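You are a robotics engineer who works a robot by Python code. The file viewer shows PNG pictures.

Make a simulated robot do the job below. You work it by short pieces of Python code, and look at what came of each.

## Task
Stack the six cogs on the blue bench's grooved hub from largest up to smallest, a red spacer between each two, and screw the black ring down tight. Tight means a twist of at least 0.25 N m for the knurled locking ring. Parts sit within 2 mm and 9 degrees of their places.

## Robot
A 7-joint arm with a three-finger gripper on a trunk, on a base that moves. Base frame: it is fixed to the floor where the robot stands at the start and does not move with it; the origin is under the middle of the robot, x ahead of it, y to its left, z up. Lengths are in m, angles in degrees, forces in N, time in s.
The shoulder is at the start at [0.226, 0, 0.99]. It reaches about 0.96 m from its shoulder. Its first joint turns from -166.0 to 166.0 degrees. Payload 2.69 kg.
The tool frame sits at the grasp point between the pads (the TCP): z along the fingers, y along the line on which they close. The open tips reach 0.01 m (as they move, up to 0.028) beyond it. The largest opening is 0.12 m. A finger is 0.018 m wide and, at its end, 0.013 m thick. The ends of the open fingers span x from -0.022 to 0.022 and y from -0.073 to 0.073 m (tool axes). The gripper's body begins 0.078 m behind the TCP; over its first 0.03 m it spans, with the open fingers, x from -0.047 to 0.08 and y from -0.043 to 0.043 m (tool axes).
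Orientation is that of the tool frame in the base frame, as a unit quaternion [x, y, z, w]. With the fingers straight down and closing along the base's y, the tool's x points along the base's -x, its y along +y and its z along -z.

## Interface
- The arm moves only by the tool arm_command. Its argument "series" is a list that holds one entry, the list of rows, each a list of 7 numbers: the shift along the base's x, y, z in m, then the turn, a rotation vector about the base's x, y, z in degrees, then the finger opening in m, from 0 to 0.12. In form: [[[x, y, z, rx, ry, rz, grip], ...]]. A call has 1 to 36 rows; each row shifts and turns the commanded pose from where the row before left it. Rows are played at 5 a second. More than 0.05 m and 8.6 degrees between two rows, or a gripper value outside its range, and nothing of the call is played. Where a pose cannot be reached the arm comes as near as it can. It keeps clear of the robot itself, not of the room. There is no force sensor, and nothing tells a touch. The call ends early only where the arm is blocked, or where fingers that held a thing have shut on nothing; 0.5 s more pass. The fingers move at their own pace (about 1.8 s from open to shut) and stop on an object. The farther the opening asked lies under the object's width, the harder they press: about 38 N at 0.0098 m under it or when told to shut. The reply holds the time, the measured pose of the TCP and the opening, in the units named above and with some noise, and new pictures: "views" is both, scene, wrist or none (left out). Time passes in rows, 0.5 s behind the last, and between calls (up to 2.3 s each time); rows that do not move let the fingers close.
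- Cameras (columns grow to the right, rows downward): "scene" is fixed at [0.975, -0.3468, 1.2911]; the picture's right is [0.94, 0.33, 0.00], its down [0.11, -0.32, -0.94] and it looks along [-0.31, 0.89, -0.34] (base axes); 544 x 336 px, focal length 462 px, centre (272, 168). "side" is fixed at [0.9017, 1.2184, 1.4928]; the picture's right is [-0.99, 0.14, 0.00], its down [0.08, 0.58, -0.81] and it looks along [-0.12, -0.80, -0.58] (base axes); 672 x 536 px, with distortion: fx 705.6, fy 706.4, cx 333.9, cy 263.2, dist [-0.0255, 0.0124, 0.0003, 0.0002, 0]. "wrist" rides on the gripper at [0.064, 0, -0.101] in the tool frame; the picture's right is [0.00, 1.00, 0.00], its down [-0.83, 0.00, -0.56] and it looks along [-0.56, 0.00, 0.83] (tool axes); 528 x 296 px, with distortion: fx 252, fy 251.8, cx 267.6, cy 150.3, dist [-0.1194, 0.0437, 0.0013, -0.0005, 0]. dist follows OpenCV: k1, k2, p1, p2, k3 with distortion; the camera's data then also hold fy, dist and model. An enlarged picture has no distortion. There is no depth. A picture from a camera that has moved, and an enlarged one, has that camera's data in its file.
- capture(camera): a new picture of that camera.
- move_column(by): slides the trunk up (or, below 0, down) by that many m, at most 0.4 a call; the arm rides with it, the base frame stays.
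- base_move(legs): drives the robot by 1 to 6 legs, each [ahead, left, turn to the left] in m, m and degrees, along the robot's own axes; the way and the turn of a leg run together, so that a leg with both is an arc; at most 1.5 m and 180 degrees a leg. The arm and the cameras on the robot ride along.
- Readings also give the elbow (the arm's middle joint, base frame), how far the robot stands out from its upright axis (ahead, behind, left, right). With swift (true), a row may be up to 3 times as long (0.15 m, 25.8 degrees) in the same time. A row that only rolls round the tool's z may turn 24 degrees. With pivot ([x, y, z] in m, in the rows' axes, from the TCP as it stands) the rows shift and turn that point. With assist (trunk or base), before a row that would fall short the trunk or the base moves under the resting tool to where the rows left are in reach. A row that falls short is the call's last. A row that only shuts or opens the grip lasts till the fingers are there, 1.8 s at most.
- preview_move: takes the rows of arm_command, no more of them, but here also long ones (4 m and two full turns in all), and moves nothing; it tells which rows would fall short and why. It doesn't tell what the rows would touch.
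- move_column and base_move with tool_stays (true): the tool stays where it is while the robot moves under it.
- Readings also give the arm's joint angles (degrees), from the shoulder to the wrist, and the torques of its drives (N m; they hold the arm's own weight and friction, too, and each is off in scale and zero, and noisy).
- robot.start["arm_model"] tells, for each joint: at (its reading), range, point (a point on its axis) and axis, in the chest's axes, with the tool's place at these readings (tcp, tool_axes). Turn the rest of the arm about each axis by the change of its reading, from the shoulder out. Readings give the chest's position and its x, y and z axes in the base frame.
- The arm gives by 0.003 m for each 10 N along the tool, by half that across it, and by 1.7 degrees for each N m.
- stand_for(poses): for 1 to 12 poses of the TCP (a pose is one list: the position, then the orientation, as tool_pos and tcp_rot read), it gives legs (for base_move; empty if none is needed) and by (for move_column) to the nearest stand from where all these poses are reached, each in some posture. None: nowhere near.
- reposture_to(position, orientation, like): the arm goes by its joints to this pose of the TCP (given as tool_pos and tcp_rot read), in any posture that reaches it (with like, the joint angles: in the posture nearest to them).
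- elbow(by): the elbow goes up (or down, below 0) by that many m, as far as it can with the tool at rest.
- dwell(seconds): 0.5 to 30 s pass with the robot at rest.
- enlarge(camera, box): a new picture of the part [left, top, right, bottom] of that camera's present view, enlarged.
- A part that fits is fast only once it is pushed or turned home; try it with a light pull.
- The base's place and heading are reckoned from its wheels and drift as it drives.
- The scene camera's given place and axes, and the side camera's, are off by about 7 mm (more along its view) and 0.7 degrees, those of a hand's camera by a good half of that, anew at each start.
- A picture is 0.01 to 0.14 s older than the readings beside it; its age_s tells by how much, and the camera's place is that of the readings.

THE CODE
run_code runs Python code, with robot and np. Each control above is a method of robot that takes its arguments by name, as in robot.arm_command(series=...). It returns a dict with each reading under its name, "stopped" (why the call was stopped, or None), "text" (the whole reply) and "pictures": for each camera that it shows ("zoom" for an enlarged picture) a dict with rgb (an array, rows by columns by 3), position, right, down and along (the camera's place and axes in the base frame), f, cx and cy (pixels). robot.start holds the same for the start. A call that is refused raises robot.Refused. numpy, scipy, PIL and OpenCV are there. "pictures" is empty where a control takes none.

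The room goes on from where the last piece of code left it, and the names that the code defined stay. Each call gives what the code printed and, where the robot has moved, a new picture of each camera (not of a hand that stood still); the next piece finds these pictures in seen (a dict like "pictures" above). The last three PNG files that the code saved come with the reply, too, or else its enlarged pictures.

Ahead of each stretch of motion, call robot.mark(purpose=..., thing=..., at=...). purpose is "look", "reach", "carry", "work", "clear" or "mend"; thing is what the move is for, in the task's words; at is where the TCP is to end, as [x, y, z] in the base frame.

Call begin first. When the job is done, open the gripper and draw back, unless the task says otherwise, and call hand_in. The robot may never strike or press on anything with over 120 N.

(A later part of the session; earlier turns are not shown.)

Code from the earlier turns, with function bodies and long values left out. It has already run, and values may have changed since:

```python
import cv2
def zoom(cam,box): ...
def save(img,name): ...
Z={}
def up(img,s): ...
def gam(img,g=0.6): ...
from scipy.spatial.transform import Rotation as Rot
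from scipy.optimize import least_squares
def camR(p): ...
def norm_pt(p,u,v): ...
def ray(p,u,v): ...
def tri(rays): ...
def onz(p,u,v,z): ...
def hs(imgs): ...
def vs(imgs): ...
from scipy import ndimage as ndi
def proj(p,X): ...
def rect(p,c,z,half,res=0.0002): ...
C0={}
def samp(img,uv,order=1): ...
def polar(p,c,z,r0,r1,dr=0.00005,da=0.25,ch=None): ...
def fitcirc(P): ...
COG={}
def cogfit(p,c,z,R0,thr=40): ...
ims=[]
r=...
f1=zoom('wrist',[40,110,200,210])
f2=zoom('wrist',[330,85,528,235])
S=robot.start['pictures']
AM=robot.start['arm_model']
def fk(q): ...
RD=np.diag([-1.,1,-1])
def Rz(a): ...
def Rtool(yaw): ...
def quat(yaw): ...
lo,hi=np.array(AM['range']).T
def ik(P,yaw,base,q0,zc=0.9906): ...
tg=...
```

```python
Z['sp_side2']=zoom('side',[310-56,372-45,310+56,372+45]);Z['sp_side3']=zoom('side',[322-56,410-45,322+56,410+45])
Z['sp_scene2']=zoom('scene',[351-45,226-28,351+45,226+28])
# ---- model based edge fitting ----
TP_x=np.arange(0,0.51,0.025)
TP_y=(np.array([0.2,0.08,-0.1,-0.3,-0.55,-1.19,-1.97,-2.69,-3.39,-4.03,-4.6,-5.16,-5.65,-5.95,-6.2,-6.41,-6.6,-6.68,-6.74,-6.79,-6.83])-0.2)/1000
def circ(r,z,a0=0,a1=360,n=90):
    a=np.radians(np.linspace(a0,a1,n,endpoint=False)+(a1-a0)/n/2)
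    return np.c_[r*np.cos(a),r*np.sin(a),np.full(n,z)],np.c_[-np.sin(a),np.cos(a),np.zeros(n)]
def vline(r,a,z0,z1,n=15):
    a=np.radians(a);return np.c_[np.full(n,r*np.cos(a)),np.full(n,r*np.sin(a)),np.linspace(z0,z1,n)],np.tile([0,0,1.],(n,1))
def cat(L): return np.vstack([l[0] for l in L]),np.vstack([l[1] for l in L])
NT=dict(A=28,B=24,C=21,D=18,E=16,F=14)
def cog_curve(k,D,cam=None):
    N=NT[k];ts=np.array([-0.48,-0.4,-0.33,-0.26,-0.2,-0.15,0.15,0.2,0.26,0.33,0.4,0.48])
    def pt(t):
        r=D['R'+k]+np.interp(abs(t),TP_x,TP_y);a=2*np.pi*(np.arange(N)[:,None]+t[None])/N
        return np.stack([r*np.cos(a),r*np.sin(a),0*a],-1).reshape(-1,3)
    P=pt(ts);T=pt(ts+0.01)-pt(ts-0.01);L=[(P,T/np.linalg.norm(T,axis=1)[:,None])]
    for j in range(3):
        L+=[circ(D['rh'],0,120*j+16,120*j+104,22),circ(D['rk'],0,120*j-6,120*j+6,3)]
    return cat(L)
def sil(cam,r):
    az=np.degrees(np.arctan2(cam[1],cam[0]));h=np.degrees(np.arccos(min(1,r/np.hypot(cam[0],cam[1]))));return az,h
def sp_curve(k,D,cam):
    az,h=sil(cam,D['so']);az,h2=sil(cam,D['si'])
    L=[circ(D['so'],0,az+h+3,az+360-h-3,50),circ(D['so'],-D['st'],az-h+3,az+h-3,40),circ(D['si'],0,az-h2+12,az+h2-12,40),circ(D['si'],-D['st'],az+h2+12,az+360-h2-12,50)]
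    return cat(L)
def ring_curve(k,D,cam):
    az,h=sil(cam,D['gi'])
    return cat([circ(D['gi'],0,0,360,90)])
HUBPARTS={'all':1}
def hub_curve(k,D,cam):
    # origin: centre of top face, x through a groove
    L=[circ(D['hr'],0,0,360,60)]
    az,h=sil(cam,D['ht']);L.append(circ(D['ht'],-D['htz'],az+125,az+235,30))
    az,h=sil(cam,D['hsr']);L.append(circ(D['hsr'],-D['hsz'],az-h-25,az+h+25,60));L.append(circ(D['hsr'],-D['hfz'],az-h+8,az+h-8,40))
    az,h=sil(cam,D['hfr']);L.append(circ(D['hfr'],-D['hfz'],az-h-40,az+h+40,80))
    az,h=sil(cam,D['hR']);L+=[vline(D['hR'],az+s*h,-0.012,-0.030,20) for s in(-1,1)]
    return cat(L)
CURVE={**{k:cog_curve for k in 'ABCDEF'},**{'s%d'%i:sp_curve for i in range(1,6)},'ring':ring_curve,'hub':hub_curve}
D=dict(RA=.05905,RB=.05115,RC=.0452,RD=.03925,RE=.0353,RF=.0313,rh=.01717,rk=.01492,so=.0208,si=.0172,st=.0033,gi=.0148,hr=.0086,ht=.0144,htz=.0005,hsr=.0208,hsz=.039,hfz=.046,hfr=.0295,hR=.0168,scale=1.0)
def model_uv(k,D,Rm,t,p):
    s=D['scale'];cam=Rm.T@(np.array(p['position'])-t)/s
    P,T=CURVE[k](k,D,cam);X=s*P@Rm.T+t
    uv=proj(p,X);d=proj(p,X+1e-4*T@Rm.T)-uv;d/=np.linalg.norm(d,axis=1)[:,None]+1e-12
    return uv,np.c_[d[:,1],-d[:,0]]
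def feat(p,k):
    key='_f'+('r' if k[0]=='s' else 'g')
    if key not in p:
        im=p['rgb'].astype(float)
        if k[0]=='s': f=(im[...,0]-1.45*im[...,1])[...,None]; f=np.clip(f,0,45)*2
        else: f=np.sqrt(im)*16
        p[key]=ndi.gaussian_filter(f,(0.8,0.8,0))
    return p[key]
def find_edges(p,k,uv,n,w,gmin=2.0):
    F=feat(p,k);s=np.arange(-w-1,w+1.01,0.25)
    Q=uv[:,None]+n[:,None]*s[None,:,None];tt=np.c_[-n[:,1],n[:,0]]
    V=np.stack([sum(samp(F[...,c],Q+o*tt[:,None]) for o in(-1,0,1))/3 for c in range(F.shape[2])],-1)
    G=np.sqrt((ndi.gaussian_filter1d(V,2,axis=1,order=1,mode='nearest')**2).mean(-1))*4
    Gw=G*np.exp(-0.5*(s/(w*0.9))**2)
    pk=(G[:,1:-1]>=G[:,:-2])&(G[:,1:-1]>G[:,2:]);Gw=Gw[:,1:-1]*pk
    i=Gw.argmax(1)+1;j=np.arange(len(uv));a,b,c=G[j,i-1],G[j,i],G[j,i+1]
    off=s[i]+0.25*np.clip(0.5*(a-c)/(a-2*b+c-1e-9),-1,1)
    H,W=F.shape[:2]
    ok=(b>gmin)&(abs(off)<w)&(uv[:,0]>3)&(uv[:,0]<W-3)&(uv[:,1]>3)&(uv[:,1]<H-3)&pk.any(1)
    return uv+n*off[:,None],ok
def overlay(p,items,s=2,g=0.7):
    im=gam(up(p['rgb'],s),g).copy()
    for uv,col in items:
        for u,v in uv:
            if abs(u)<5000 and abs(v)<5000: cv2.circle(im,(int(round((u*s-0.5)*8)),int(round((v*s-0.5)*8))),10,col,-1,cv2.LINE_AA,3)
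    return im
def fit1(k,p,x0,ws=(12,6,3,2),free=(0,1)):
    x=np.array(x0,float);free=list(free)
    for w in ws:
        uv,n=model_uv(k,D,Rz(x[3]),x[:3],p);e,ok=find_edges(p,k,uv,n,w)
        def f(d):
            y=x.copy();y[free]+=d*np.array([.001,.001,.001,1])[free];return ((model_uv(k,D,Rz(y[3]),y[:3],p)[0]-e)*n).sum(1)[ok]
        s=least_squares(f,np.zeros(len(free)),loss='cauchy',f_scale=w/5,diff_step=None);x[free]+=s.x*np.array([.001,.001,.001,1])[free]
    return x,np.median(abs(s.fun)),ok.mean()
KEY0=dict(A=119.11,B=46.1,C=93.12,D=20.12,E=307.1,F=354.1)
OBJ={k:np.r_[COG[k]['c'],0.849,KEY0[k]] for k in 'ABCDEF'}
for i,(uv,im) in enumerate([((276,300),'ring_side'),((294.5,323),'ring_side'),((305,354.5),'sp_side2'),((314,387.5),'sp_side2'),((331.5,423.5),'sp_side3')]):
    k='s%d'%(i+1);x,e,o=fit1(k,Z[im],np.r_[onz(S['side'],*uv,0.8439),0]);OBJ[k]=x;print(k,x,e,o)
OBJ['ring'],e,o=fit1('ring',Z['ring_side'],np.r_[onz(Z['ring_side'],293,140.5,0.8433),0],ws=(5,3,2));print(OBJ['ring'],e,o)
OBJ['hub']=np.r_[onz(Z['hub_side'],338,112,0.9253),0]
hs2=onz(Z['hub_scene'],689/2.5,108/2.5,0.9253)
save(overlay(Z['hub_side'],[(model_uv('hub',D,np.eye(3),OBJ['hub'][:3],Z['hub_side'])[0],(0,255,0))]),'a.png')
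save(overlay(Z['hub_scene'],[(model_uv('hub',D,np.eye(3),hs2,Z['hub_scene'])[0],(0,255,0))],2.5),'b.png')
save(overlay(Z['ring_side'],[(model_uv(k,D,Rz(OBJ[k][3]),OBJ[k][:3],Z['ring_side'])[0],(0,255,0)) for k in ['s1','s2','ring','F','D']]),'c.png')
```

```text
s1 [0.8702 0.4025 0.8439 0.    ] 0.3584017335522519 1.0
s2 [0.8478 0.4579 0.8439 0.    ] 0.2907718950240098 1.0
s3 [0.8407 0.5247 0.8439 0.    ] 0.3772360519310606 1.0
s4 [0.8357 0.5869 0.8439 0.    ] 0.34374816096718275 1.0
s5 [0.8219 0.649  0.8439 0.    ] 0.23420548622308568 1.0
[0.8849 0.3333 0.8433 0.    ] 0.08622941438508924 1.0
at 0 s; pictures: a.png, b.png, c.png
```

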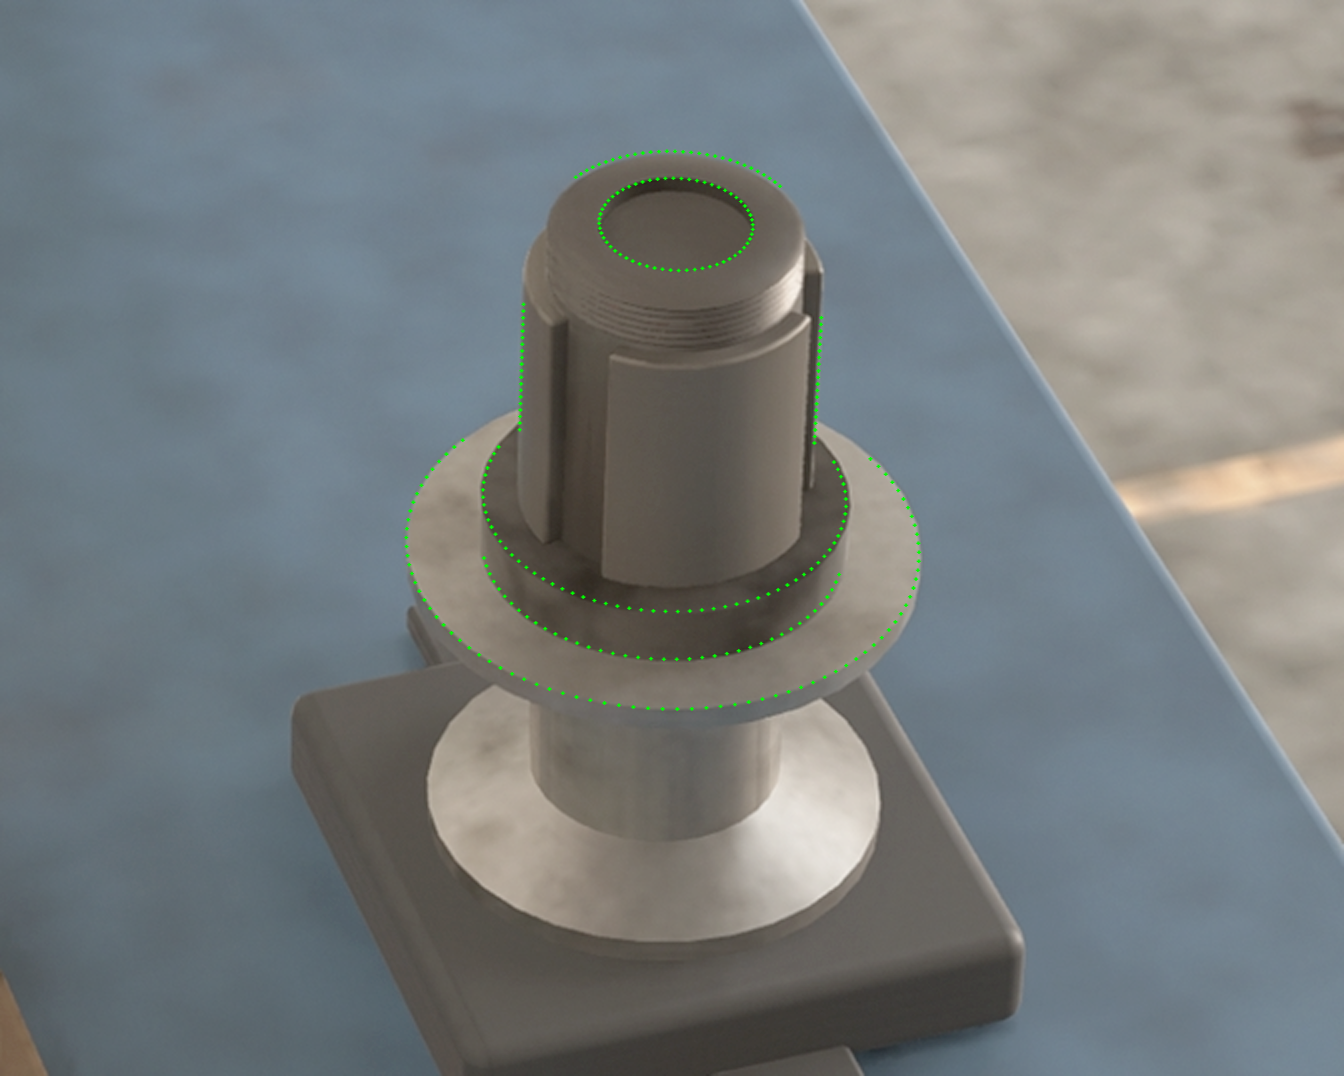

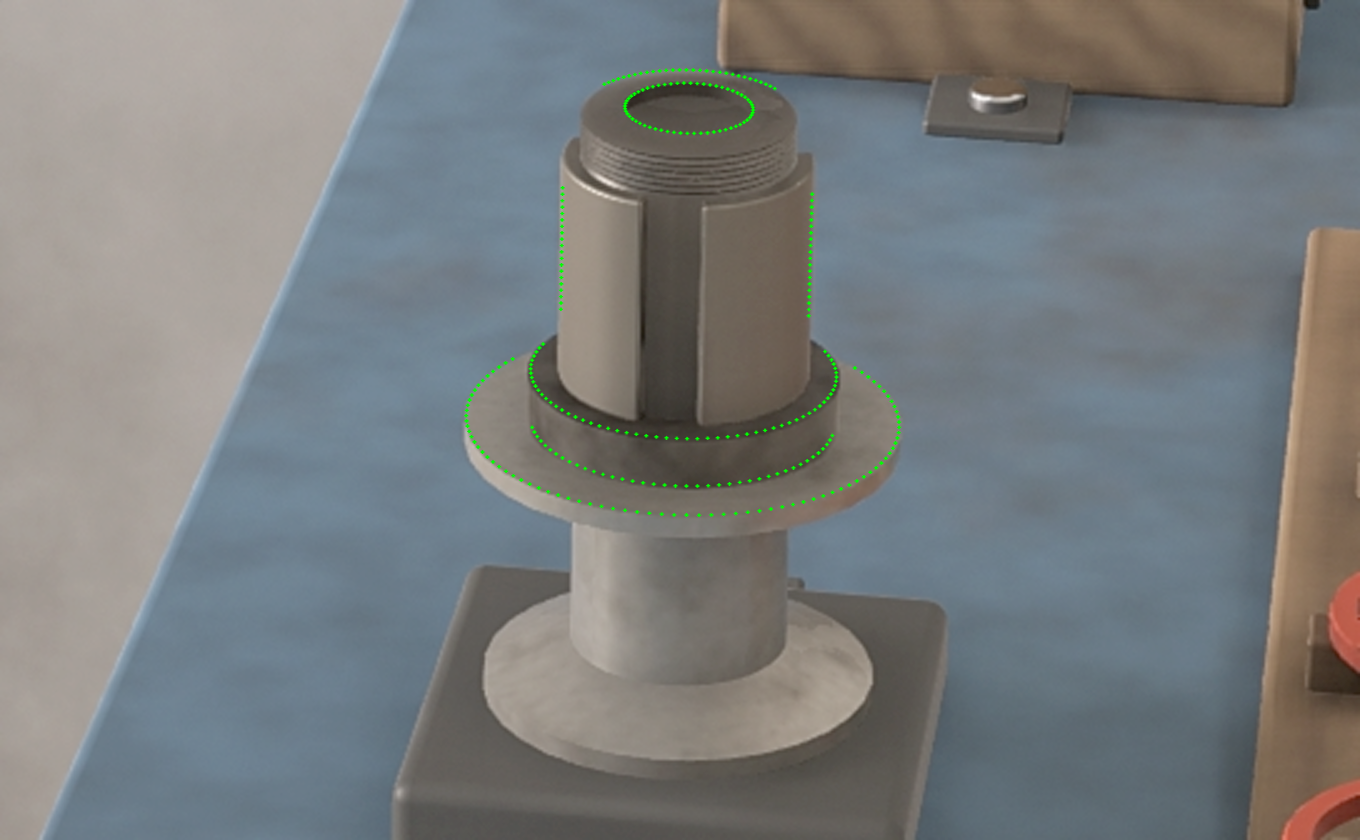

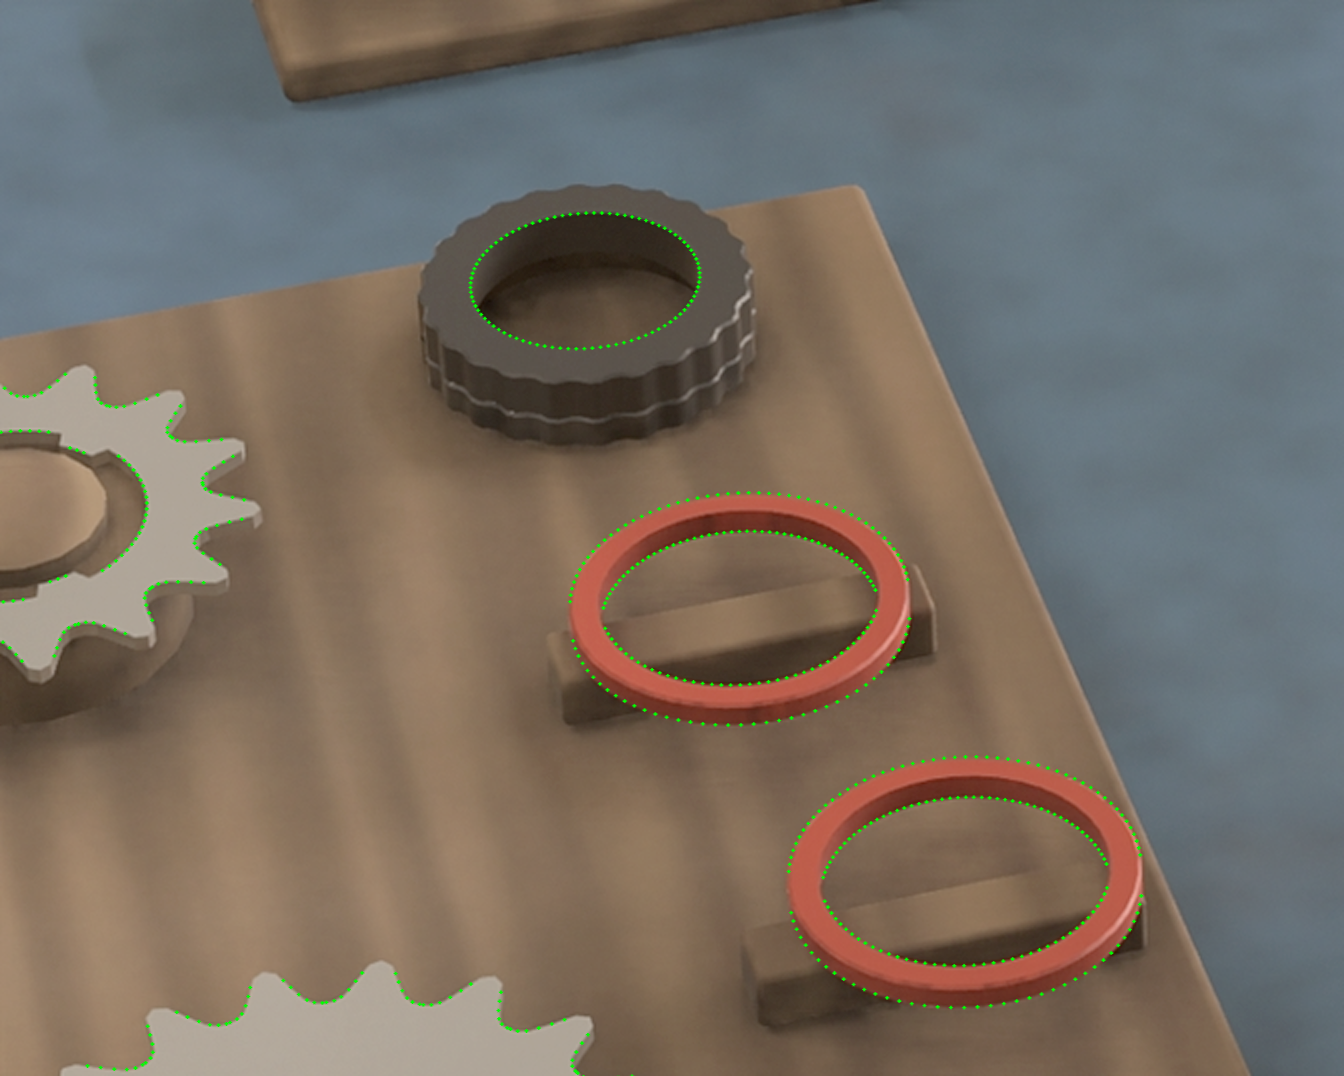

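```python
PAR={};PRI={}
def addp(n,v,sig,mu=None):
    PAR[n]=np.array(v,float).reshape(-1).copy();PRI[n]=(np.array(v if mu is None else mu,float).reshape(-1).copy(),np.broadcast_to(np.array(sig,float),PAR[n].shape).copy())
dg=np.pi/180
for c in('side','scene'): addp(c,np.zeros(6),[.005,.005,.012,.5*dg,.5*dg,.5*dg])
addp('he',np.zeros(6),[.003,.003,.006,.3*dg,.3*dg,.3*dg])
addp('odo',np.zeros(6),[1e-6]*6)
for k,v in OBJ.items(): addp('o'+k,[v[0],v[1],v[3]*dg],[.05,.05,.2])
ZG={**{k:'zcog' for k in 'ABCDEF'},**{'s%d'%i:'zsp' for i in range(1,6)},'ring':'zring','hub':'zhub'}
for k,g in ZG.items(): addp(g,OBJ[k][2],.05)
DEP={**{k:['R'+k,'rh','rk'] for k in 'ABCDEF'},**{'s%d'%i:['so','si','st'] for i in range(1,6)},'ring':['gi'],'hub':['hr','ht','htz','hsr','hsz','hfz','hfr','hR']}
for k,v in D.items(): addp('d'+k,v,{'scale':.03,'RA':1e-6,'ht':1e-4}.get(k,.002))
def getD(): return {k:PAR['d'+k][0] for k in D}
def rv(v): return Rot.from_rotvec(v).as_matrix()
PIV=np.array([0.85,0.48,0.86])
def corr(p,cid=None):
    cid=cid or p['cid']
    if '_R' not in p: p['_R']=camR(p)
    R=p['_R'];o=np.array(p['position'],float)
    x=PAR[cid] if cid in('side','scene') else PAR['he']
    o=o+R@x[:3];R=R@rv(x[3:])
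    if cid not in('side','scene') and cid in PAR:
        x=PAR[cid];t=p['tcp'];Rn=rv(x[3:]);o=t+x[:3]+Rn@(o-t);R=Rn@R
    if cid in('side','scene','w0'):
        x=PAR['odo'];Rn=rv(x[3:]);o=PIV+x[:3]+Rn@(o-PIV);R=Rn@R
    q=dict(p);q.update(position=o,right=R[:,0],down=R[:,1],along=R[:,2],_R=R);return q
_camR=camR
def camR(p):
    if '_R' in p: return p['_R']
    M=np.array([p['right'],p['down'],p['along']],float).T
    U,_,Vt=np.linalg.svd(M); return U@Vt
def opose(k):
    x=PAR['o'+k];return Rz(x[2]/dg),np.array([x[0],x[1],PAR[ZG[k]][0]])
OBS=[]
def ob_uv(o): return model_uv(o['k'],getD(),*opose(o['k']),corr(o['p']))
def ob_res(o):
    if 'fn' in o: return o['fn']()
    return ((ob_uv(o)[0]-o['e'])*o['n']).sum(1)[o['ok']]
def ob_deps(o):
    if 'fn' in o: return o['deps']
    cid=o['p']['cid'];L=['o'+o['k'],ZG[o['k']],'dscale']+['d'+d for d in DEP[o['k']]]+[cid]
    if cid not in('side','scene'): L.append('he')
    if cid in('side','scene','w0'): L.append('odo')
    return L
def measure(o,ws=(2.5,),shift=True):
    uv,n=ob_uv(o);sh=np.zeros(2);feat(o['p'],o['k'])
    for w in ws:
        e,ok=find_edges(o['p'],o['k'],uv+sh,n,w)
        if o.get('mask') is not None: ok&=o['mask'](uv+sh)
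        if ok.sum()<8: break
        if shift: sh=least_squares(lambda d:((uv+d-e)*n).sum(1)[ok],sh,loss='cauchy',f_scale=w/5).x
    o.update(e=e,n=n,ok=ok);return sh
def addobs(p,k,ws=(10,5,2.5),sig=0.8,mask=None):
    o=dict(p=p,k=k,sig=sig,mask=mask);sh=measure(o,ws)
    if o['ok'].sum()>=15: OBS.append(o)
    return sh,int(o['ok'].sum())
def solve(iters=6,c0=4.0):
    global COV,IDX,D
    IDX={};n=0
    for k,v in PAR.items(): IDX[k]=np.arange(n,n+len(v));n+=len(v)
    for it in range(iters):
        H=np.zeros((n,n));g=np.zeros(n);cs=max(0.5,c0*0.5**it)
        for k,v in PAR.items():
            mu,s=PRI[k];H[IDX[k],IDX[k]]+=1/s**2;g[IDX[k]]+=(v-mu)/s**2
        for o in OBS:
            r=ob_res(o);J=[];ix=[]
            for k in ob_deps(o):
                for j in range(len(PAR[k])):
                    PAR[k][j]+=1e-6;J.append((ob_res(o)-r)/1e-6);PAR[k][j]-=1e-6;ix.append(IDX[k][j])
            J=np.array(J).T;w=1/(1+(r/(cs*o.get('cs',1)))**2)/o['sig']**2
            H[np.ix_(ix,ix)]+=J.T@(J*w[:,None]);g[ix]+=J.T@(w*r)
        sc=1/np.sqrt(np.diag(H));COV=np.linalg.inv(H*np.outer(sc,sc))*np.outer(sc,sc);d=-COV@g
        for k in PAR: PAR[k]+=d[IDX[k]]
    D=getD()
def sd(k): return np.sqrt(np.diag(COV)[IDX[k]])
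for k,p in Z.items():
    p['cid']='scene' if 'scene' in k else 'w0' if 'wrist' in k else 'side'
    if p['cid']=='w0': p['tcp']=np.array(robot.start['tool_pos'])
addp('w0',np.zeros(6),[.0004]*3+[.1*dg]*3)
for k in 'ABCDEF':
    print(k,addobs(Z[k],k,(3,2.5)), addobs(Z[k+'_scene'],k,(14,10,5,2.5)) if k!='C' else '')
for k,a,b in[('s1','ring_side','ring_scene'),('s2','ring_side','sp_scene2'),('s3','sp_side2','sp_scene2'),('s4','sp_side2','sp_scene2'),('s5','sp_side3','sp_scene2'),('ring','ring_side','ring_scene'),('hub','hub_side','hub_scene')]:
    print(k,addobs(Z[a],k,(3,2.5)))
    if k=='hub': print(addobs(Z[b],k,(5,2.5)))
solve(8,16)
for k,b in[('s1','ring_scene'),('s2','sp_scene2'),('s3','sp_scene2'),('s4','sp_scene2'),('s5','sp_scene2'),('ring','ring_scene')]: print(k,addobs(Z[b],k,(4,2.5)))
solve()
for o in OBS: measure(o)
solve(3,1)
for o in OBS: print(o['k'],o['p']['cid'],o['ok'].sum(),np.median(abs(ob_res(o))).round(2),end=' | ')
for k in PAR: print(k,PAR[k]*1000,sd(k)*1000)
```

```text
A (array([-0.0059, -0.0164]), 411) (array([11.1529,  2.0448]), 365)
B (array([-0.0388,  0.0198]), 362) (array([5.7244, 1.6717]), 358)
C (array([ 0.0241, -0.0382]), 327) 
D (array([-0.0012, -0.004 ]), 291) (array([7.6021, 2.4442]), 289)
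E (array([0.035 , 0.0532]), 266) (array([7.829 , 1.1727]), 266)
F (array([-0.014 , -0.0445]), 241) (array([12.0399,  3.8298]), 241)
s1 (array([0.0005, 0.0011]), 180)
s2 (array([ 0.0038, -0.0039]), 180)
s3 (array([0.0104, 0.0074]), 180)
s4 (array([-0.0029,  0.0054]), 180)
s5 (array([-0.006 ,  0.0221]), 180)
ring (array([0.0038, 0.001 ]), 90)
hub (array([-0.2109,  0.8797]), 297)
(array([2.9346, 1.8175]), 297)
s1 (array([ 3.053 , -0.6514]), 25)
s2 (array([2.2971, 0.7981]), 35)
s3 (array([0.4044, 0.5164]), 32)
s4 (array([-0.5552,  0.4067]), 20)
s5 (array([ 1.0303, -5.7571]), 168)
ring (array([0.4415, 5.1948]), 26)
A side 411 0.06 | A scene 374 0.09 | B side 361 0.08 | B scene 354 0.13 | C side 327 0.06 | D side 291 0.07 | D scene 290 0.1 | E side 267 0.09 | E scene 266 0.13 | F side 242 0.05 | F scene 243 0.09 | s1 side 180 0.31 | s2 side 180 0.29 | s3 side 180 0.39 | s4 side 180 0.29 | s5 side 180 0.32 | ring side 89 0.09 | hub side 299 0.14 | hub scene 298 0.18 | s1 scene 156 0.22 | s2 scene 165 0.18 | s3 scene 175 0.23 | s4 scene 173 0.34 | s5 scene 180 0.46 | ring scene 39 1.06 | side [ 0.3018 -1.6261 -3.9595 -0.5286 -2.7788  0.7595] [4.4769 4.259  9.31   0.2672 3.0603 2.2108]
scene [0.0701 1.5918 4.8679 3.7078 2.1619 1.6921] [4.5085 4.2959 9.2969 0.1789 3.5433 1.29  ]
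he [0. 0. 0. 0. 0. 0.] [3.    3.    6.    5.236 5.236 5.236]
odo [-0. -0. -0.  0. -0.  0.] [0.001 0.001 0.001 0.001 0.001 0.001]
oA [1040.7118  512.8751 2079.9496] [4.1676 5.2498 3.7788]
oB [925.9599 634.5064 805.7742] [3.7572 5.5011 3.7823]
oC [1065.2911  391.699  1626.0759] [4.3219 5.2616 3.8106]
oD [926.1709 509.4048 352.1242] [3.7279 5.3083 3.8078]
oE [1027.632   655.9695 5361.3043] [4.1341 5.5104 3.8082]
oF [ 962.0395  379.9761 6181.4624] [3.8756 5.3286 3.853 ]
os1 [873.1047 403.627   -0.    ] [  3.6229   5.3695 200.    ]
os2 [850.5773 459.0698  -0.    ] [  3.5735   5.3573 200.    ]
os3 [843.3512 525.9927  -0.    ] [  3.5647   5.3853 200.    ]
os4 [838.2953 588.2891   0.    ] [  3.5757   5.4688 200.    ]
os5 [824.3093 650.47    -0.    ] [  3.5971   5.6136 200.    ]
oring [887.9409 331.1371  -3.4017] [  3.6901   5.4664 194.6474]
ohub [740.8279 479.4257   0.3638] [  3.5645   5.4698 199.9756]
zcog [850.7617] [4.332]
zsp [846.3058] [4.3495]
zring [843.3588] [4.3613]
zhub [927.3033] [4.0854]
dRA [59.05] [0.001]
dRB [51.0911] [0.0203]
dRC [45.1632] [0.0258]
dRD [39.2117] [0.0215]
dRE [35.2447] [0.0197]
dRF [31.3074] [0.0238]
drh [17.1316] [0.0108]
drk [14.8618] [0.0265]
dso [20.7544] [0.0201]
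dsi [17.0471] [0.0206]
dst [3.2239] [0.0424]
dgi [14.9917] [0.4605]
dhr [8.7484] [0.0401]
dht [14.4097] [0.0918]
dhtz [1.0465] [0.0894]
dhsr [21.0896] [0.0265]
dhsz [38.8868] [0.0528]
dhfz [45.7576] [0.0438]
dhfr [29.4806] [0.0263]
dhR [16.8126] [0.0326]
dscale [1004.3784] [8.9891]
w0 [0. 0. 0. 0. 0. 0.] [0.4    0.4    0.4    1.7453 1.7453 1.7453]
at 0 s; pictures: none, as the robot has not moved
```

```python
for o in OBS:
    if o['k']=='ring' or o['k'][0]=='s': print(o['k'],measure(o,(10,5,2.5)),o['ok'].sum(),end=';')
solve(6)
for o in OBS: measure(o)
solve(3,1)
print({k:(PAR[k]*1000).round(2).tolist() for k in['oring','zring','zsp','zcog','zhub','dgi','dso','dsi','dst','dscale']})
def unroll(p,r,z0=0.003,z1=-0.042):
    q=corr(p);t=opose('hub')[1];aa=np.radians(np.arange(0,360,0.25));zz=np.arange(z0,z1,-0.0001)
    Zz,Aa=np.meshgrid(zz,aa,indexing='ij');X=t+np.stack([r*np.cos(Aa),r*np.sin(Aa),Zz],-1)
    uv=proj(q,X.reshape(-1,3)).reshape(Zz.shape+(2,));im=np.stack([samp(p['rgb'][...,i].astype(float),uv) for i in range(3)],-1)
    c=q['position']-t;im[:,np.cos(aa-np.arctan2(c[1],c[0]))<0]=0
    im=gam(im,0.55).copy()
    for a in range(0,360,10):
        cv2.line(im,(a*4,0),(a*4,10),(255,255,0),1)
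        if a%30==0: cv2.putText(im,str(a),(a*4,24),0,0.4,(255,255,0))
    return im
save(vs([unroll(Z['hub_side'],.01688),unroll(Z['hub_scene'],.01688)]),'a.png')
def show(p,ks,s=2):
    q=corr(p);return overlay(p,[(model_uv(k,D,*opose(k),q)[0],(0,255,0)) for k in ks],s)
t=opose('ring')[1];q=corr(Z['ring_scene'])
save(overlay(Z['ring_scene'],[(proj(q,t+circ(r,z)[0]),c) for r,z,c in[(D['gi'],0,(0,255,0)),(.0218,0,(255,255,0)),(.0218,-.011,(0,255,255))]]+[(model_uv('s1',D,*opose('s1'),q)[0],(0,255,0))],2.5),'b.png')
save(gam(rect(corr(Z['ring_side']),t,t[2],0.03,0.00005)),'c.png')
print('board',tri([ray(corr(Z['ring_side']),860/2,185/2),ray(q,285/2.5,740/2.5)]))
```

```text
s1 [-0.1441 -0.029 ] 180;s2 [-0.1568 -0.0064] 180;s3 [-0.1467 -0.0633] 180;s4 [-0.1569  0.0051] 180;s5 [-0.0947  0.0247] 180;ring [-0.4765  0.0947] 89;s1 [-0.1521 -0.1629] 180;s2 [-0.18  -0.094] 180;s3 [-0.0847 -0.1389] 180;s4 [-0.2338 -0.057 ] 180;s5 [-0.3378  0.0869] 180;ring [1.1456 6.3624] 47;{'oring': [887.97, 329.88, -0.42], 'zring': [842.37], 'zsp': [846.4], 'zcog': [850.74], 'zhub': [927.28], 'dgi': [14.82], 'dso': [20.69], 'dsi': [17.08], 'dst': [3.36], 'dscale': [1004.37]}
board (array([0.8498, 0.3018, 0.8336]), [np.float64(0.00010265764759229364), np.float64(0.00010265764759216617)])
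at 0 s; pictures: a.png, b.png, c.png
```

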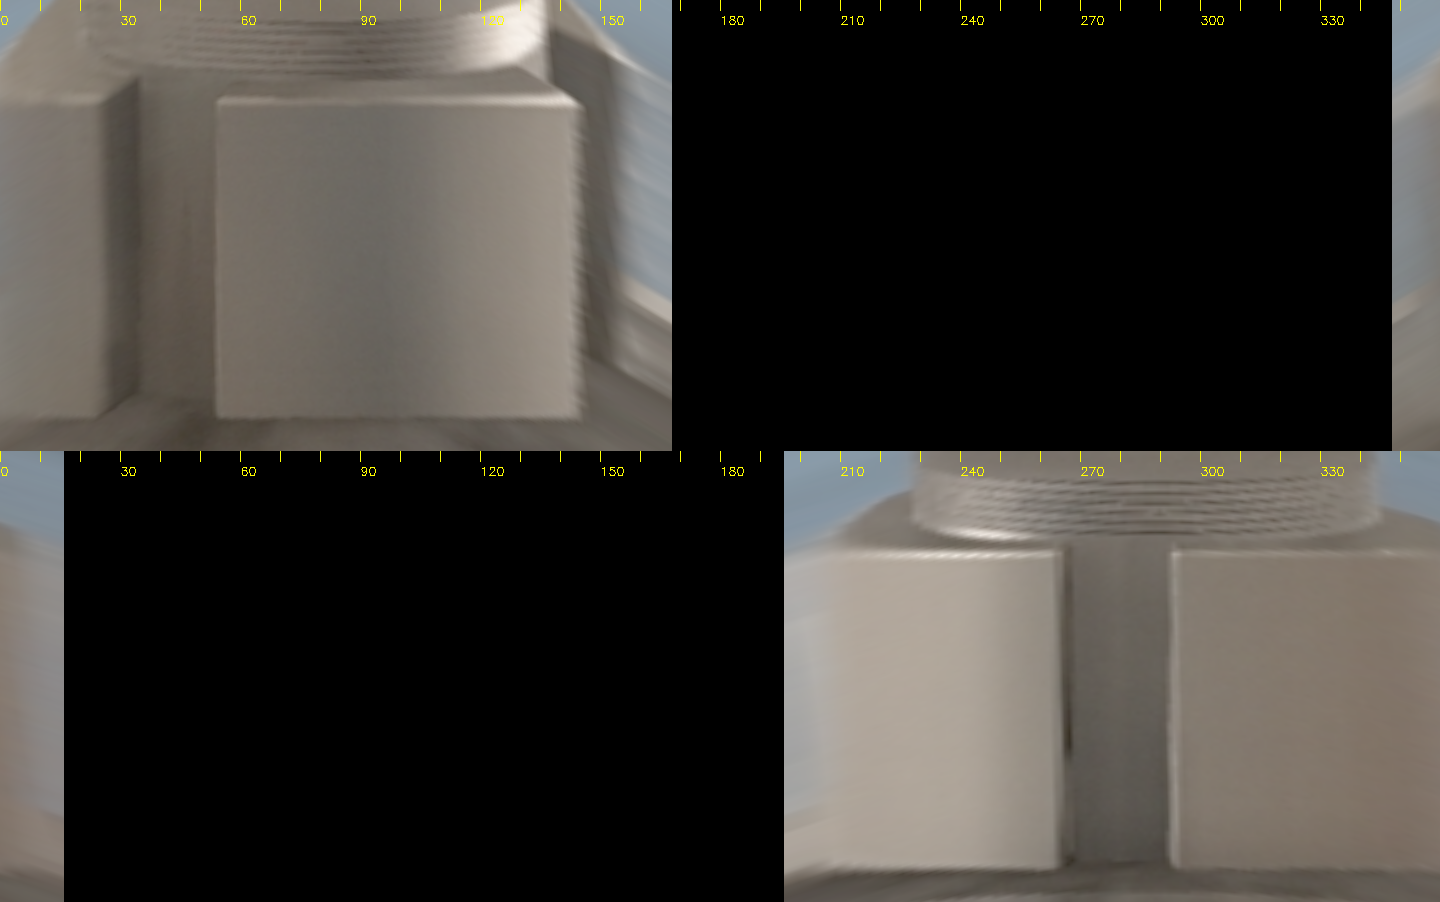

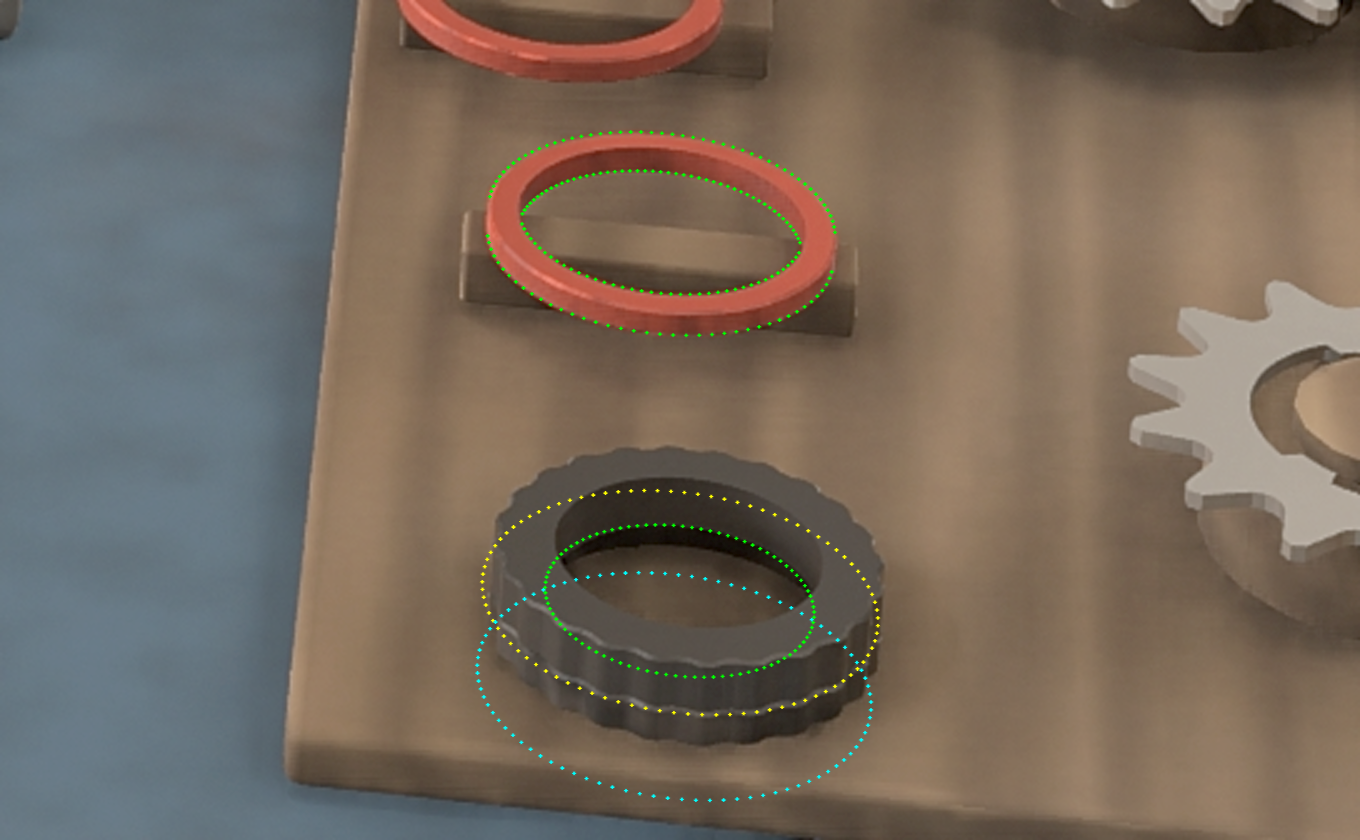

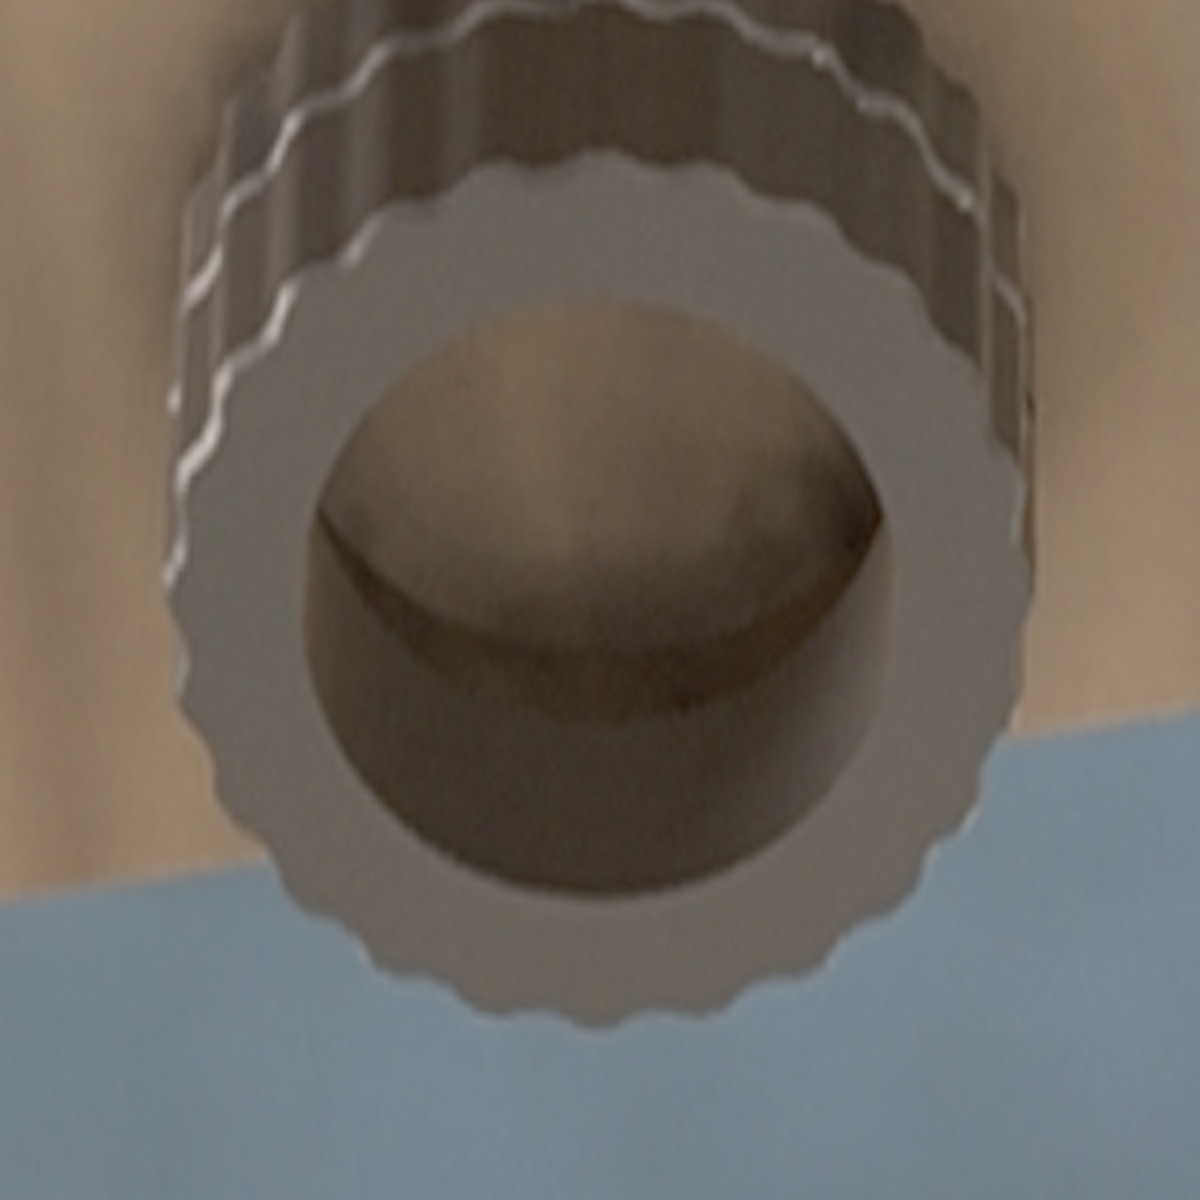

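```python
X,_=tri([ray(corr(Z['ring_side']),586/2,281/2),ray(corr(Z['ring_scene']),689/2.5,553/2.5)])
PAR['oring'][:2]=X[:2];PAR['zring'][0]=X[2]
for o in OBS:
    if o['k']=='ring': print(measure(o,(3,2.5)),o['ok'].sum())
solve(3,1);print(opose('ring')[1],D['gi'])
S['side']['cid']='side';S['scene']['cid']='scene'
for uv in[(83,535),(77,300)]: print('back edge',onz(corr(S['side']),*uv,0.825))
def brief(r):
    print('t',r['clock'],'stopped',r['stopped'],'pos',r['tool_pos'],'rpy',(Rot.from_quat(r['tcp_rot'])*Rot.from_matrix(RD.T)).as_euler('xyz',degrees=True).round(2),'grip',r['gripper_width'])
    print('  q',r['joint angles'],'tau',r['joint torques'],'chest',r['chest position'],'base',r['robot x, y, heading'])
robot.mark(purpose='reach',thing='largest cog',at=[0.635,0.628,1.118])
r=robot.base_move(legs=[[0.235,0.37,0]]);print(r['text']);LAST=r
```

```text
[-0.0951 -0.5012] 90
[ 0.137  -0.6192] 90
[0.888  0.3345 0.8458] 0.01474452112670038
back edge [1.1062 0.7478 0.825 ]
back edge [1.1729 0.3332 0.825 ]
clock: 3.7
tool_pos: [0.6261, 0.6335, 1.1174]
tcp_rot: [-0.006, 1.0, 0.0, 0.0]
gripper_width: 0.12
joint angles: [9.9, 117.4, -47.2, 108.5, -46.0, 115.2, -60.1]
joint torques: [0.43, 13.52, 7.86, -4.66, -0.08, 0.04, 0.0]
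elbow: [0.7658, 0.3498, 1.1805]
trunk travel left (down, up): [-0.567, 0.046]
robot x, y, heading: [0.2312, 0.3658, 0.9]
stands out: [0.612, 0.306, 0.34, 0.306]
chest position: [0.3558, 0.3706, 0.9899]
chest axes: [[0.9999, 0.0108, -0.0001], [-0.0108, 0.9999, -0.0002], [0.0001, 0.0002, 1.0]]
at 4 s; pictures: scene, wrist, side
```

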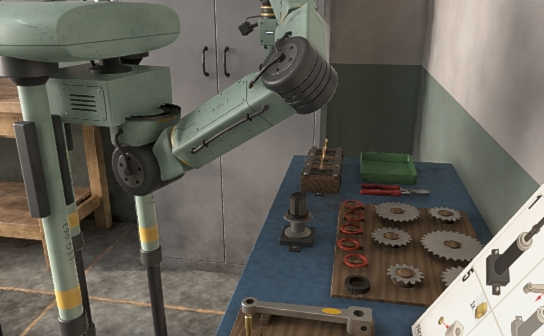

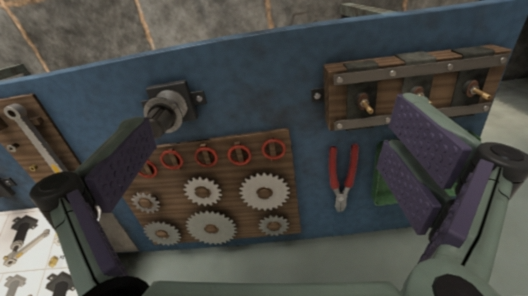

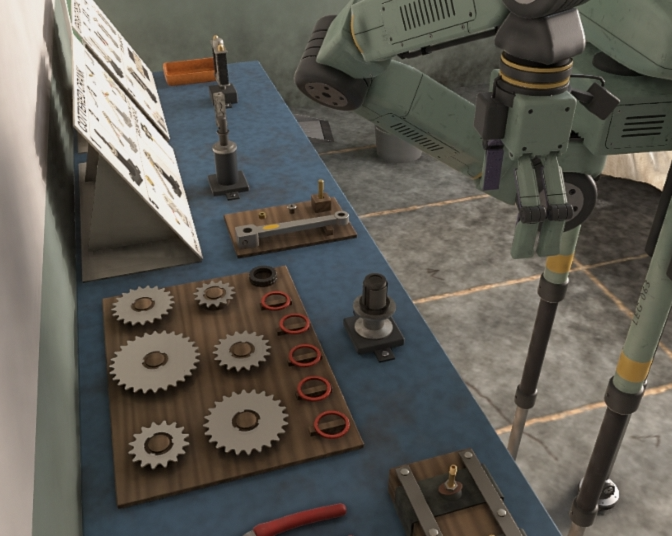

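```python
PRI['odo']=(np.zeros(6),np.array([.01,.01,.0007,.05*dg,.05*dg,.7*dg]))
NW=[0];POSES={}
def Rof(r): return Rot.from_quat(r['tcp_rot']).as_matrix()
def wfull(r=None):
    r=r or LAST
    p=robot.capture(camera='wrist')['pictures']['wrist']
    if 'cid' not in r:
        NW[0]+=1;r['cid']='w%d'%NW[0];POSES[r['cid']]=r
    p['cid']=r['cid'];p['tcp']=np.array(r['tool_pos']);return p
def ensure(cid):
    if cid not in PAR: addp(cid,np.zeros(6),[.0003]*3+[.08*dg]*3)
FULL={'side':S['side'],'scene':S['scene']}
def zoom_at(pf,X,rad):
    cam=pf['cid'] if pf['cid'] in FULL else 'wrist'
    H,W=pf['rgb'].shape[:2];uv=proj(corr(pf),np.array(X)+circ(rad,0,n=24)[0])
    a,b=uv.min(0),uv.max(0);c=(a+b)/2;w=max(b[0]-a[0],(b[1]-a[1])*W/H,W/6);w=min(w,W);h=w*H/W
    c=np.clip(c,[w/2,h/2],[W-w/2,H-h/2])
    p=zoom(cam,[int(round(c[0]-w/2)),int(round(c[1]-h/2)),int(round(c[0]+w/2)),int(round(c[1]+h/2))])
    p['cid']=pf['cid']
    if 'tcp' in pf: p['tcp']=pf['tcp']
    return p
pf=wfull();ensure(pf['cid'])
W1={k:zoom_at(pf,opose(k)[1],0.05) for k in['A','B','C','D','E','F','s3','s4','s5']}
save(vs([hs([show(W1[k],[k],1) for k in ks]) for ks in(['A','B','C'],['D','E','F'],['s3','s4','s5'])]),'a.png')
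G1s=zoom('side',[520-56,215-45,520+56,215+45]);G1s['cid']='side'
save(gam(up(G1s['rgb'],2)),'b.png')
```

```text
at 4 s; pictures: a.png, b.png
```

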